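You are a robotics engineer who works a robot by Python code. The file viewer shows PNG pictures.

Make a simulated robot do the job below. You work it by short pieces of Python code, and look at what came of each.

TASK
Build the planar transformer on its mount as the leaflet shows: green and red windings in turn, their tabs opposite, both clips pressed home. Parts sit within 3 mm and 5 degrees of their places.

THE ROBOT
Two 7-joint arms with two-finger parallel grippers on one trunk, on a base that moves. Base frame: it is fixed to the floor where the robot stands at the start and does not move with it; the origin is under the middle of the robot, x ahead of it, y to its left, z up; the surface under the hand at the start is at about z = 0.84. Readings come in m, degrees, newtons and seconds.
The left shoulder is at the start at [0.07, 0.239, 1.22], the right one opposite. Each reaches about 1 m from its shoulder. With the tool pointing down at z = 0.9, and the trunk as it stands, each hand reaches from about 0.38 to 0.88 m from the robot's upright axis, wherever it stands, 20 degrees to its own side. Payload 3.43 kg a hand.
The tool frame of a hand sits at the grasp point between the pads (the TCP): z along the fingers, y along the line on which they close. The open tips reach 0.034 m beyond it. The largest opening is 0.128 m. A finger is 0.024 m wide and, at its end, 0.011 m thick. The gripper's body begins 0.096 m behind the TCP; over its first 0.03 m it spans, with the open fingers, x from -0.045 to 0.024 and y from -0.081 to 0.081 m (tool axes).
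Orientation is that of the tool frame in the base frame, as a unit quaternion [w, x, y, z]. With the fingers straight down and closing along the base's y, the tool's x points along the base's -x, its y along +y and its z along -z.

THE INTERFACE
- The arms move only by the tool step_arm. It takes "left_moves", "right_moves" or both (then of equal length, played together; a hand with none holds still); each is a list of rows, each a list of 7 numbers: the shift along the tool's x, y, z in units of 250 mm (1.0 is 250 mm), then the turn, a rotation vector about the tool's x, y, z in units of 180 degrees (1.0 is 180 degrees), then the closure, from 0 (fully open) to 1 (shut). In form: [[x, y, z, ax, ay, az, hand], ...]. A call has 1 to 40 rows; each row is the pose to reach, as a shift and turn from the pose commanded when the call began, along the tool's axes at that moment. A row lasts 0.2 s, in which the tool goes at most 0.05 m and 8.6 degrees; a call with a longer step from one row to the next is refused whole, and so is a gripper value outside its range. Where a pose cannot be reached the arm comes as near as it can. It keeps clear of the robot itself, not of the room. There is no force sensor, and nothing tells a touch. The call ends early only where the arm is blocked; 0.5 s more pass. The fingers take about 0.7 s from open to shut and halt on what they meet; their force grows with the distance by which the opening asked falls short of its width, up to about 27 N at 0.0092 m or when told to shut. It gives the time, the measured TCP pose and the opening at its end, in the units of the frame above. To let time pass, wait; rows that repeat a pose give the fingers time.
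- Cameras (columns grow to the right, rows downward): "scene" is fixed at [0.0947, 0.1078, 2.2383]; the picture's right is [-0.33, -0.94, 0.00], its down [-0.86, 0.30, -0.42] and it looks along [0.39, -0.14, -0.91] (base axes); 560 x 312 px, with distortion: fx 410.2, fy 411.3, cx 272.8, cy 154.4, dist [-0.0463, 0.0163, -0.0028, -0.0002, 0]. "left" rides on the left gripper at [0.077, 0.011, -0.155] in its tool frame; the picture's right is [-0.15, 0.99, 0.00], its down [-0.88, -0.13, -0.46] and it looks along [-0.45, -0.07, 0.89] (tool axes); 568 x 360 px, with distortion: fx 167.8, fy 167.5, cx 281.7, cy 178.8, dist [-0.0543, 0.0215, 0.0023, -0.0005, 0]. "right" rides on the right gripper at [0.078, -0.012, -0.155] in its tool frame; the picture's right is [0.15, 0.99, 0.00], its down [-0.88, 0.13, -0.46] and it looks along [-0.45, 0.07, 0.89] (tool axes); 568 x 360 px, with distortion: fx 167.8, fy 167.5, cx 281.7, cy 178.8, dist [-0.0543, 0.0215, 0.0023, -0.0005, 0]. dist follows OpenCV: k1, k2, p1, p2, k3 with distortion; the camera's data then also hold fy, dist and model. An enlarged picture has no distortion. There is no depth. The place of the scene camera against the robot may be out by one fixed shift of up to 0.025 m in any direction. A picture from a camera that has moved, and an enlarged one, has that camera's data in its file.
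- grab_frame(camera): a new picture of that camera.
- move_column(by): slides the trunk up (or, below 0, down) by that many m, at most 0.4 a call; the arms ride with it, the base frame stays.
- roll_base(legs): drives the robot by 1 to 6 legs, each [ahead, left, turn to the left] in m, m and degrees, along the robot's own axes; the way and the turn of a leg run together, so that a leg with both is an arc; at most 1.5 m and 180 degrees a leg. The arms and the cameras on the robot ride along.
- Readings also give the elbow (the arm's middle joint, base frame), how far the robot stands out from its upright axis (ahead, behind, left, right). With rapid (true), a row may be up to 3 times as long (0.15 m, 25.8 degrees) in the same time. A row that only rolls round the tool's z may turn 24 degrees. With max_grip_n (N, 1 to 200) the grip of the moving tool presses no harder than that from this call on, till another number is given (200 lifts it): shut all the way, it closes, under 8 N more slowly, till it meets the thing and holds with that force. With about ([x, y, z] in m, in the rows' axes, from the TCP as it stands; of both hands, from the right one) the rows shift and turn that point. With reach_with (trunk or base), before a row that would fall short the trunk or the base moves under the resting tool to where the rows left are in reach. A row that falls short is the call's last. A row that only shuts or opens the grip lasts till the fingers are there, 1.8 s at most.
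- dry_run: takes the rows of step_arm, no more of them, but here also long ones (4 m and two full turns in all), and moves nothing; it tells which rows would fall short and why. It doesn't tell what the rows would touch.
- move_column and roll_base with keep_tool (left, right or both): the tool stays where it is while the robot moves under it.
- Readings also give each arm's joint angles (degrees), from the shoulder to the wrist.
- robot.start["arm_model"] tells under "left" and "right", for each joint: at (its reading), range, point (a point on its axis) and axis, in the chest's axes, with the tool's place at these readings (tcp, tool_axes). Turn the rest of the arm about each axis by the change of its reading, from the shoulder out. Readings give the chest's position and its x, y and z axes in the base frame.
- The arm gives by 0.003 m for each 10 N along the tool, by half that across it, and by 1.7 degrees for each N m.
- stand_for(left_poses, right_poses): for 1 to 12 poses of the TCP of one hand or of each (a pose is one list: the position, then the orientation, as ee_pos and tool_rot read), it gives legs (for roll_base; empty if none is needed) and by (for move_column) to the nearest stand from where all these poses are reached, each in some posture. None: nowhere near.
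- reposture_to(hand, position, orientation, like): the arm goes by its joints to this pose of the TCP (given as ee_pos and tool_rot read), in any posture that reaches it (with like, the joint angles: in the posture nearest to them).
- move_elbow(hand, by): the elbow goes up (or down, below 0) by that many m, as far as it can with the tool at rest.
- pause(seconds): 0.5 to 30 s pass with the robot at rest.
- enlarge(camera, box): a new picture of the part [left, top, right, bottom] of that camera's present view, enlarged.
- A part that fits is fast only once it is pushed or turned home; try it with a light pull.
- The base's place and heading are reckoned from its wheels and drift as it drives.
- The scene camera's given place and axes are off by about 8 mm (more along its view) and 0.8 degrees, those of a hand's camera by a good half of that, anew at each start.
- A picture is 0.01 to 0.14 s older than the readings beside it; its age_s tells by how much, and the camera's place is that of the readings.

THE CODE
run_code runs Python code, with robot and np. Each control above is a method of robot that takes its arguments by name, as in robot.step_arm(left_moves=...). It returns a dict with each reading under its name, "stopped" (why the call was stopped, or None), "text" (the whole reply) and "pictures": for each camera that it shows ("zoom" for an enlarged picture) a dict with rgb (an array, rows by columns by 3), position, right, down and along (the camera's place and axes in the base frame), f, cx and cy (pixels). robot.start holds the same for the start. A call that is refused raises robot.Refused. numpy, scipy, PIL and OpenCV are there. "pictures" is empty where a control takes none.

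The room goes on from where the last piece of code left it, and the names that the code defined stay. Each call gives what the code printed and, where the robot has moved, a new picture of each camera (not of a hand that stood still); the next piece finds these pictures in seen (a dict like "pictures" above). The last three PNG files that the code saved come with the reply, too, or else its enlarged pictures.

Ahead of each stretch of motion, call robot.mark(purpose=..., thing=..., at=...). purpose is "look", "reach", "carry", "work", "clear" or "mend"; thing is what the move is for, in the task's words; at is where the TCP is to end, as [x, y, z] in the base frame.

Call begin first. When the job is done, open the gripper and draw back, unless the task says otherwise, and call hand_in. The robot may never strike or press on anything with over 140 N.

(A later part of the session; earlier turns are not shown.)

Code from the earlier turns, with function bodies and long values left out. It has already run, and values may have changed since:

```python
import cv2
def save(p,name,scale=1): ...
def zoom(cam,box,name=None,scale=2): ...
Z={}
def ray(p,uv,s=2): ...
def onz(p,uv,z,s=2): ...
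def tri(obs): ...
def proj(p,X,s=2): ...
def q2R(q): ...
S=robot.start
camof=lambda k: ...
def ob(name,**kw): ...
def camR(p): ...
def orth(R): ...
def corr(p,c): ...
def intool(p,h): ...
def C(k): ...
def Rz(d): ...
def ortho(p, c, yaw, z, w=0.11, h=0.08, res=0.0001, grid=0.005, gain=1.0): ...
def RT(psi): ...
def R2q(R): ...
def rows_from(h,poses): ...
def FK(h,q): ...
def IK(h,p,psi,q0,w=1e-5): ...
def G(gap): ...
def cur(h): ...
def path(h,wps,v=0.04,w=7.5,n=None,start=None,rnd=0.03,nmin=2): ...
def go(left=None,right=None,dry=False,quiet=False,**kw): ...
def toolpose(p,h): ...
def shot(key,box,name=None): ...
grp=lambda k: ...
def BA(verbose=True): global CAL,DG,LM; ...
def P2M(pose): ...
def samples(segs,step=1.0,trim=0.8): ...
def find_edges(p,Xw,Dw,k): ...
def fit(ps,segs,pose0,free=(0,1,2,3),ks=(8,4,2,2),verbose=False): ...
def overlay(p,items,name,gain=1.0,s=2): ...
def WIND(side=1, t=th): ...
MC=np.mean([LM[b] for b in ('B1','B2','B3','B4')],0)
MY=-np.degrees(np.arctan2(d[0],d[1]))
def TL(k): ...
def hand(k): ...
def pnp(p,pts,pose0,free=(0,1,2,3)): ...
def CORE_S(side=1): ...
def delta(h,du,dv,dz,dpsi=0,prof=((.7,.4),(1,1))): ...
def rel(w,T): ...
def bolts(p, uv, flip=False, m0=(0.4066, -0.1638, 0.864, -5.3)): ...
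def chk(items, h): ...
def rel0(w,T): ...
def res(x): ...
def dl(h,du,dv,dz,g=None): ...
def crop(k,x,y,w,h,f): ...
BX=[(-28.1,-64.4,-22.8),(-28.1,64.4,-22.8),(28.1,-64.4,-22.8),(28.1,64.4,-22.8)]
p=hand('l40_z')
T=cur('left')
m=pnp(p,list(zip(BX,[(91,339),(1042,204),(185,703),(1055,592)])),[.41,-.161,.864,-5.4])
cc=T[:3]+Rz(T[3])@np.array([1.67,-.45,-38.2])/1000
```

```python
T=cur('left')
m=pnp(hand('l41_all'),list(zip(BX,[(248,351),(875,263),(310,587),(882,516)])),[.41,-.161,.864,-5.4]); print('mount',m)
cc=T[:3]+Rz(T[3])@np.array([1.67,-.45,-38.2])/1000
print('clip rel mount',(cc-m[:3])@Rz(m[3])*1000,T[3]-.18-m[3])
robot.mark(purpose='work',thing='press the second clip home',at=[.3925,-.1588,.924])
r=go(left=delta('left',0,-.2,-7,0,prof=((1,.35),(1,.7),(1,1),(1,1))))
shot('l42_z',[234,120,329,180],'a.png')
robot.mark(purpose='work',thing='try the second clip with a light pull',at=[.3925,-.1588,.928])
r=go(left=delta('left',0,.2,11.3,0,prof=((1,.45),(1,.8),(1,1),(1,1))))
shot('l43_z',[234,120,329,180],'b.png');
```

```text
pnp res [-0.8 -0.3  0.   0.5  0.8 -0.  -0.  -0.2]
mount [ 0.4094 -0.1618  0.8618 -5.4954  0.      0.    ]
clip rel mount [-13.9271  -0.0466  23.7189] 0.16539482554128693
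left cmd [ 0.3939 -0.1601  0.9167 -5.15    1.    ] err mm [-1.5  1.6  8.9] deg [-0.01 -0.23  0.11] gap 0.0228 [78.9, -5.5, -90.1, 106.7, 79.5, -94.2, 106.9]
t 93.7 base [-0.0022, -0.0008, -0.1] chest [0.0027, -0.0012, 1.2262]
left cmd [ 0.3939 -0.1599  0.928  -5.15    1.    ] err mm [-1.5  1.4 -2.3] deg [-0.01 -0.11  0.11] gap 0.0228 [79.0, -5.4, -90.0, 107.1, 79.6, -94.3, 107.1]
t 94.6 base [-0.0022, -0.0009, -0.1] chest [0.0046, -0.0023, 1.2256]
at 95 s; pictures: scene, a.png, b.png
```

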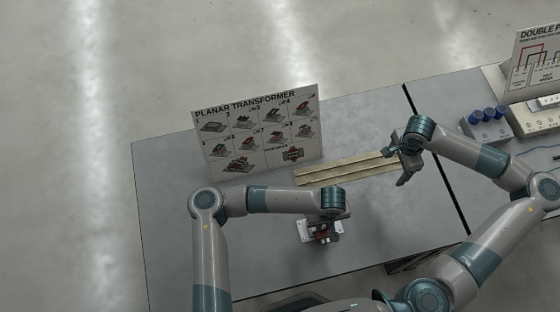

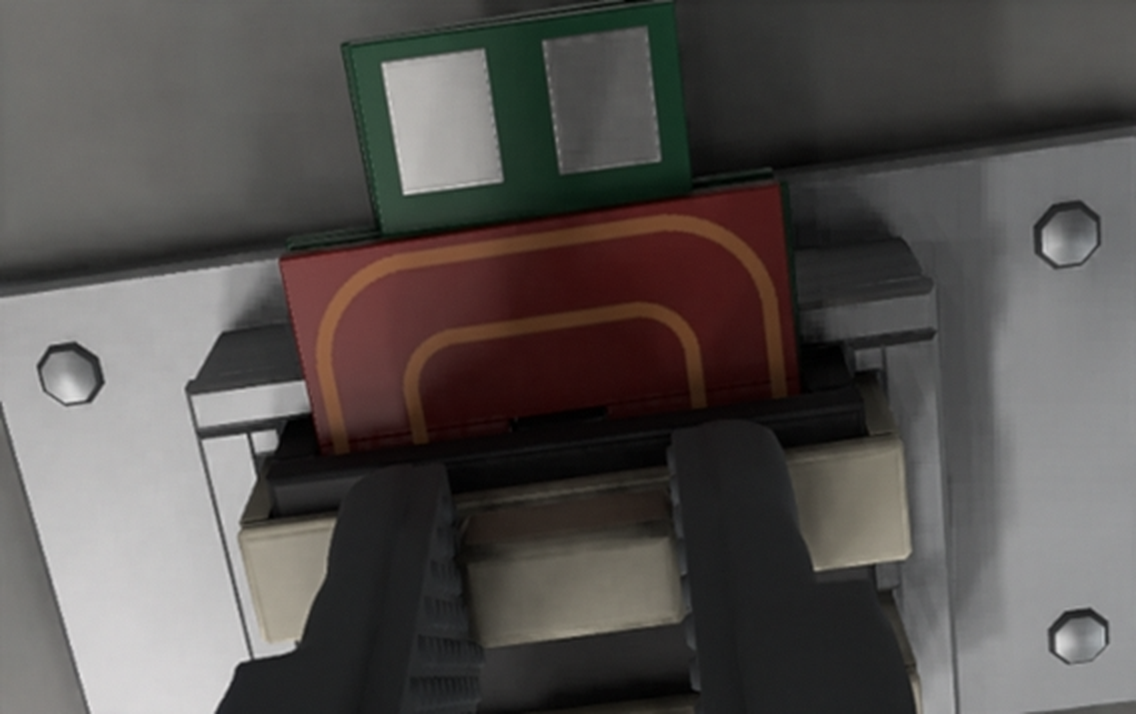

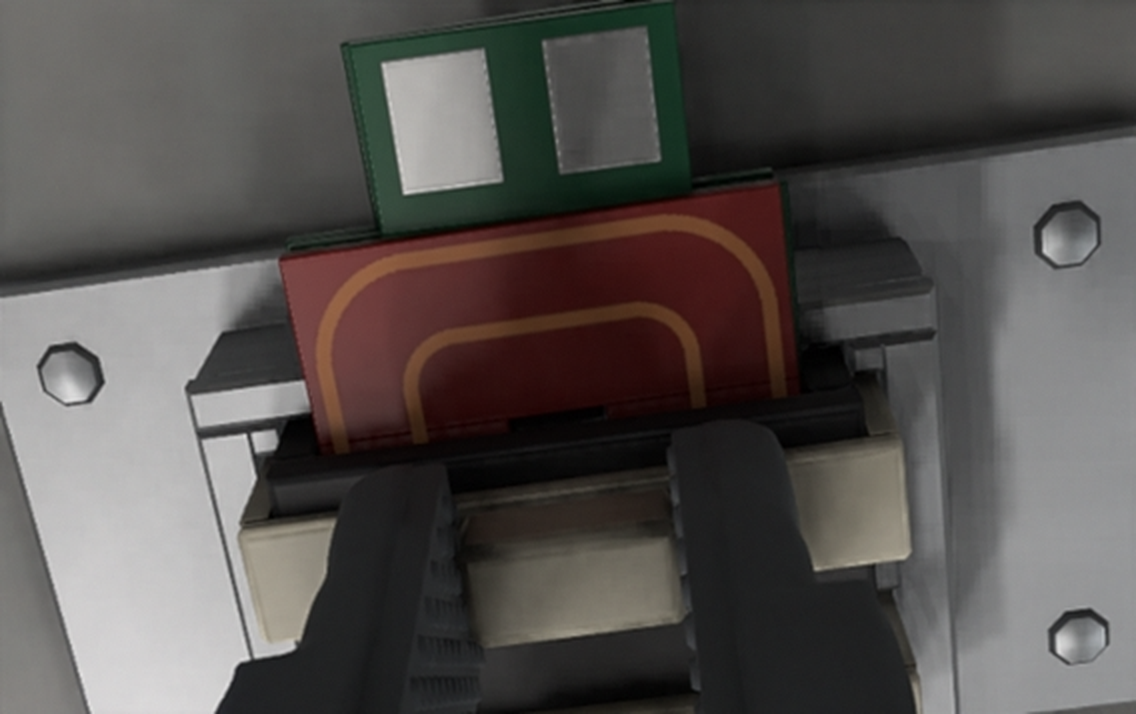

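```python
robot.mark(purpose='clear',thing='second clip',at=[.44,.13,1.02])
c=cur('left'); o=c.copy(); o[4]=G(.042)
P=[o]+path('left',[(c[0],c[1],.985,c[3],o[4]),(.44,.13,1.02,c[3],G(.10))],start=o,v=.042,rnd=.035)
r=go(left=P)
shot('s44_z',[293,200,347,248],'a.png')
save(ortho(C('s44_z'),MC,MY,.886,w=.17,h=.16,res=.0002,gain=1.3,grid=.01),'b.png')
shot('l44_z',[30,95,190,195],'c.png');
```

```text
left cmd [ 0.44    0.13    1.02   -5.15    0.2188] err mm [-1.2  0.3  0.1] deg [ 0.11 -0.01 -0.12] gap 0.1 [84.4, 35.8, -77.4, 131.7, 92.7, -100.0, 90.4]
t 98.2 base [-0.0022, -0.0009, -0.1] chest [0.0042, -0.0023, 1.226]
at 98 s; pictures: scene, left, a.png, b.png, c.png
```

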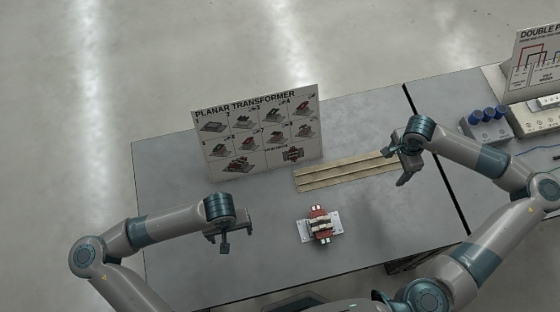

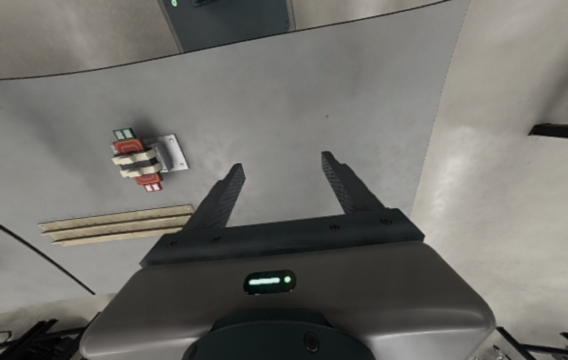

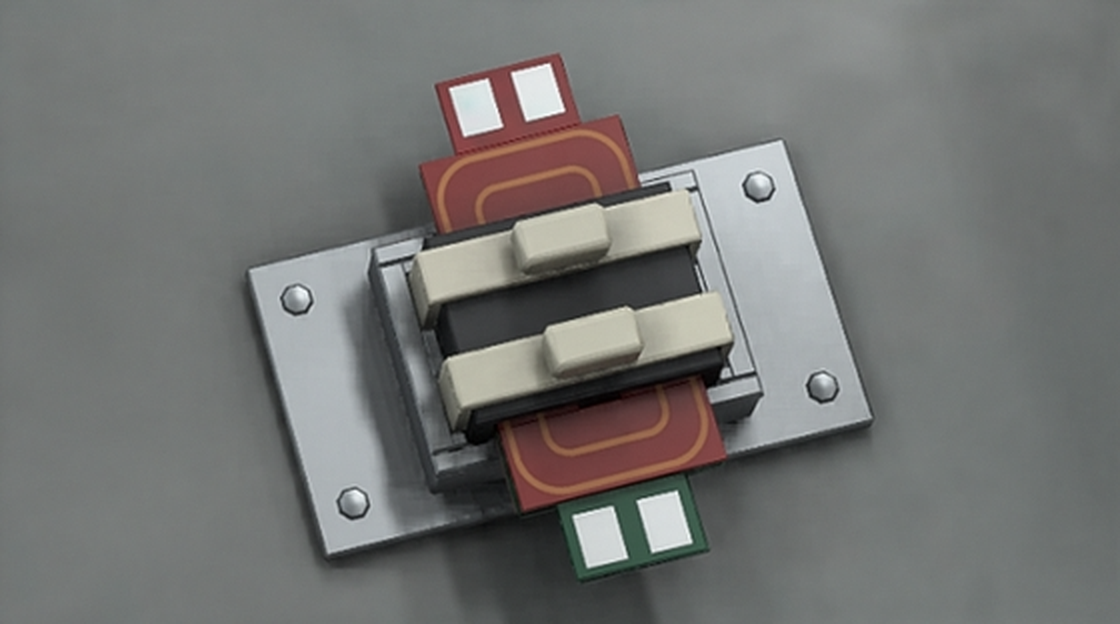

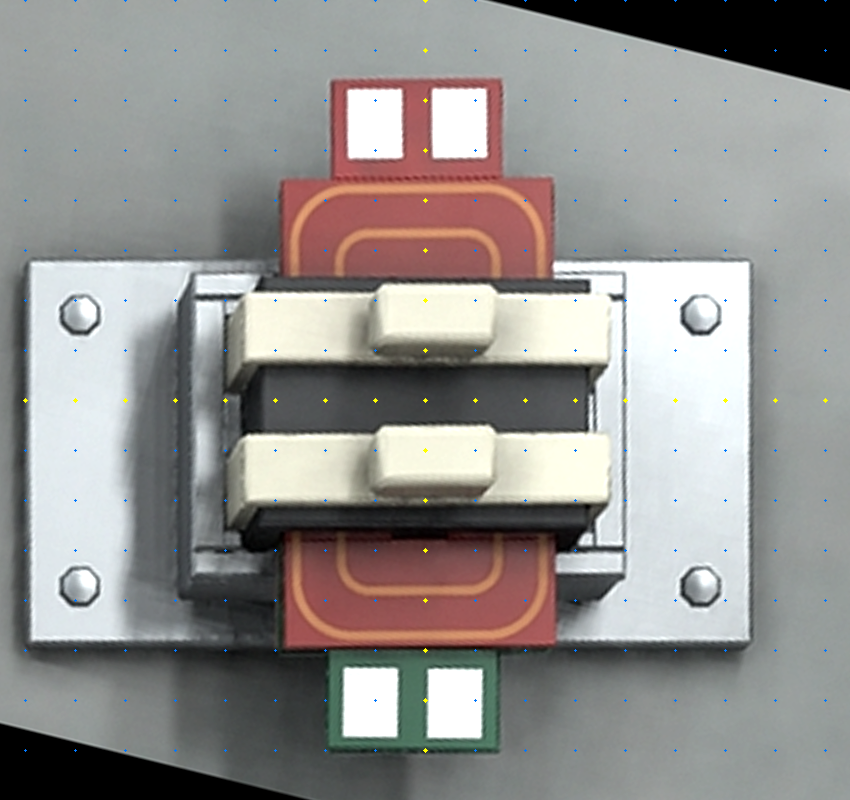

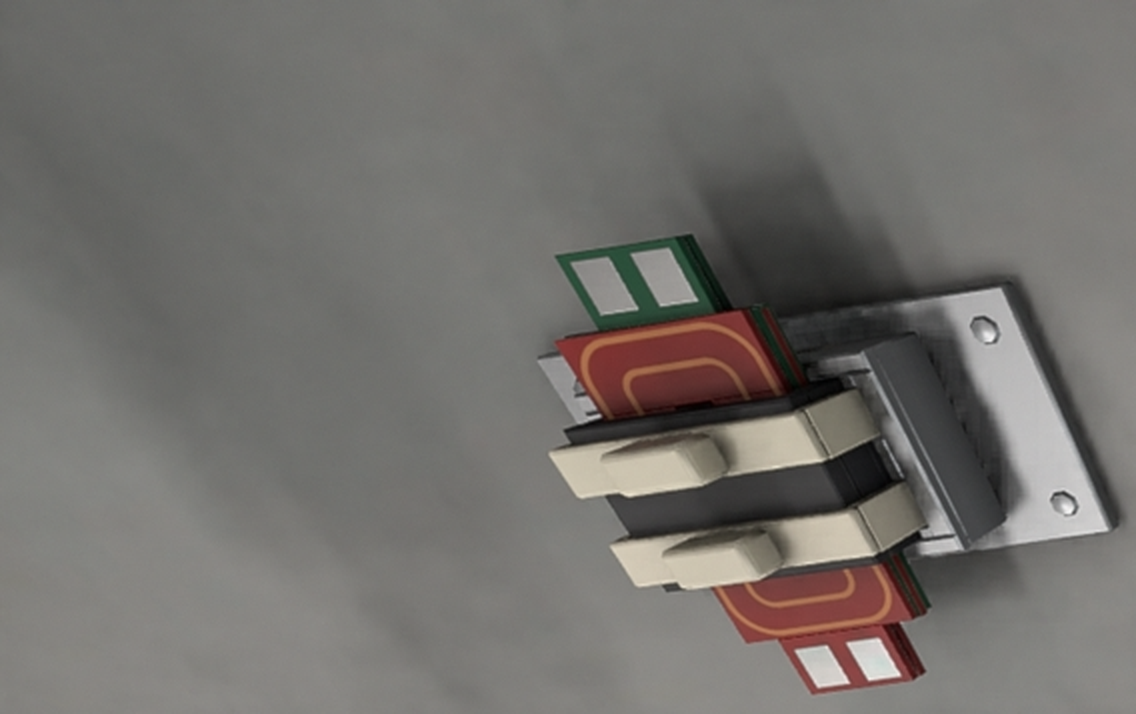

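```python
shot('l45_z',[100,125,195,195],'a.png')
now=robot.grab_frame(camera='scene')['pictures']['scene']['rgb']; st=S['pictures']['scene']['rgb']
save(np.vstack([st,now]),'b.png',1.6)
q=zoom('scene',[185,75,335,190])
g=lambda a:cv2.cvtColor(a,cv2.COLOR_RGB2GRAY).astype(np.float32)[40:250,170:430]
print('leaflet shift px',cv2.phaseCorrelate(g(Z['s_leaf']['rgb']),g(q['rgb'])))
```

```text
leaflet shift px ((-0.0008698941486784406, -0.00461964610907728), 0.9935062874818862)
at 98 s; pictures: a.png, b.png
```

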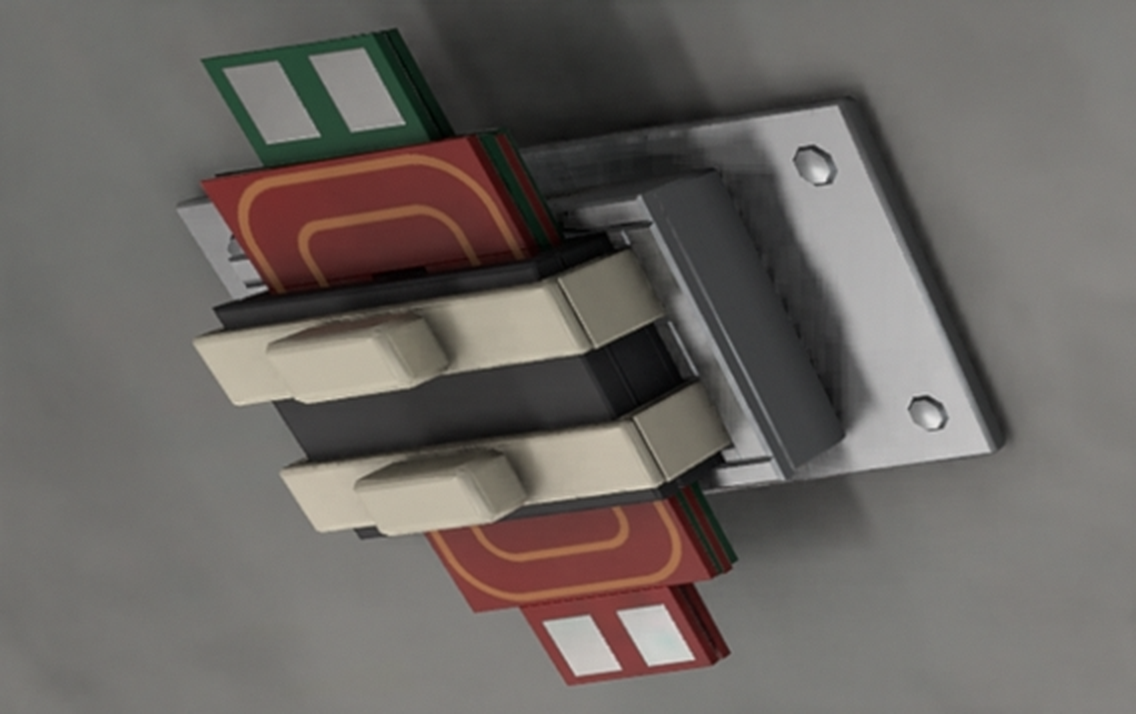

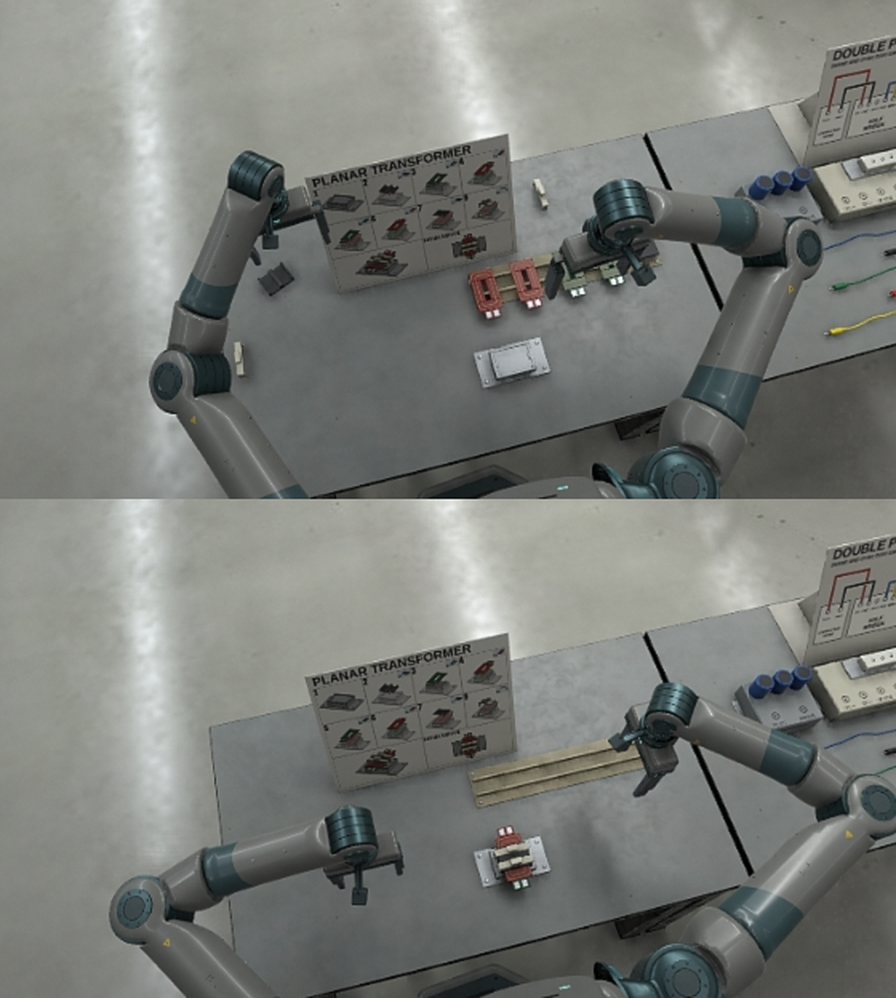

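Request:
hand_in()

```text
Handed in.
```

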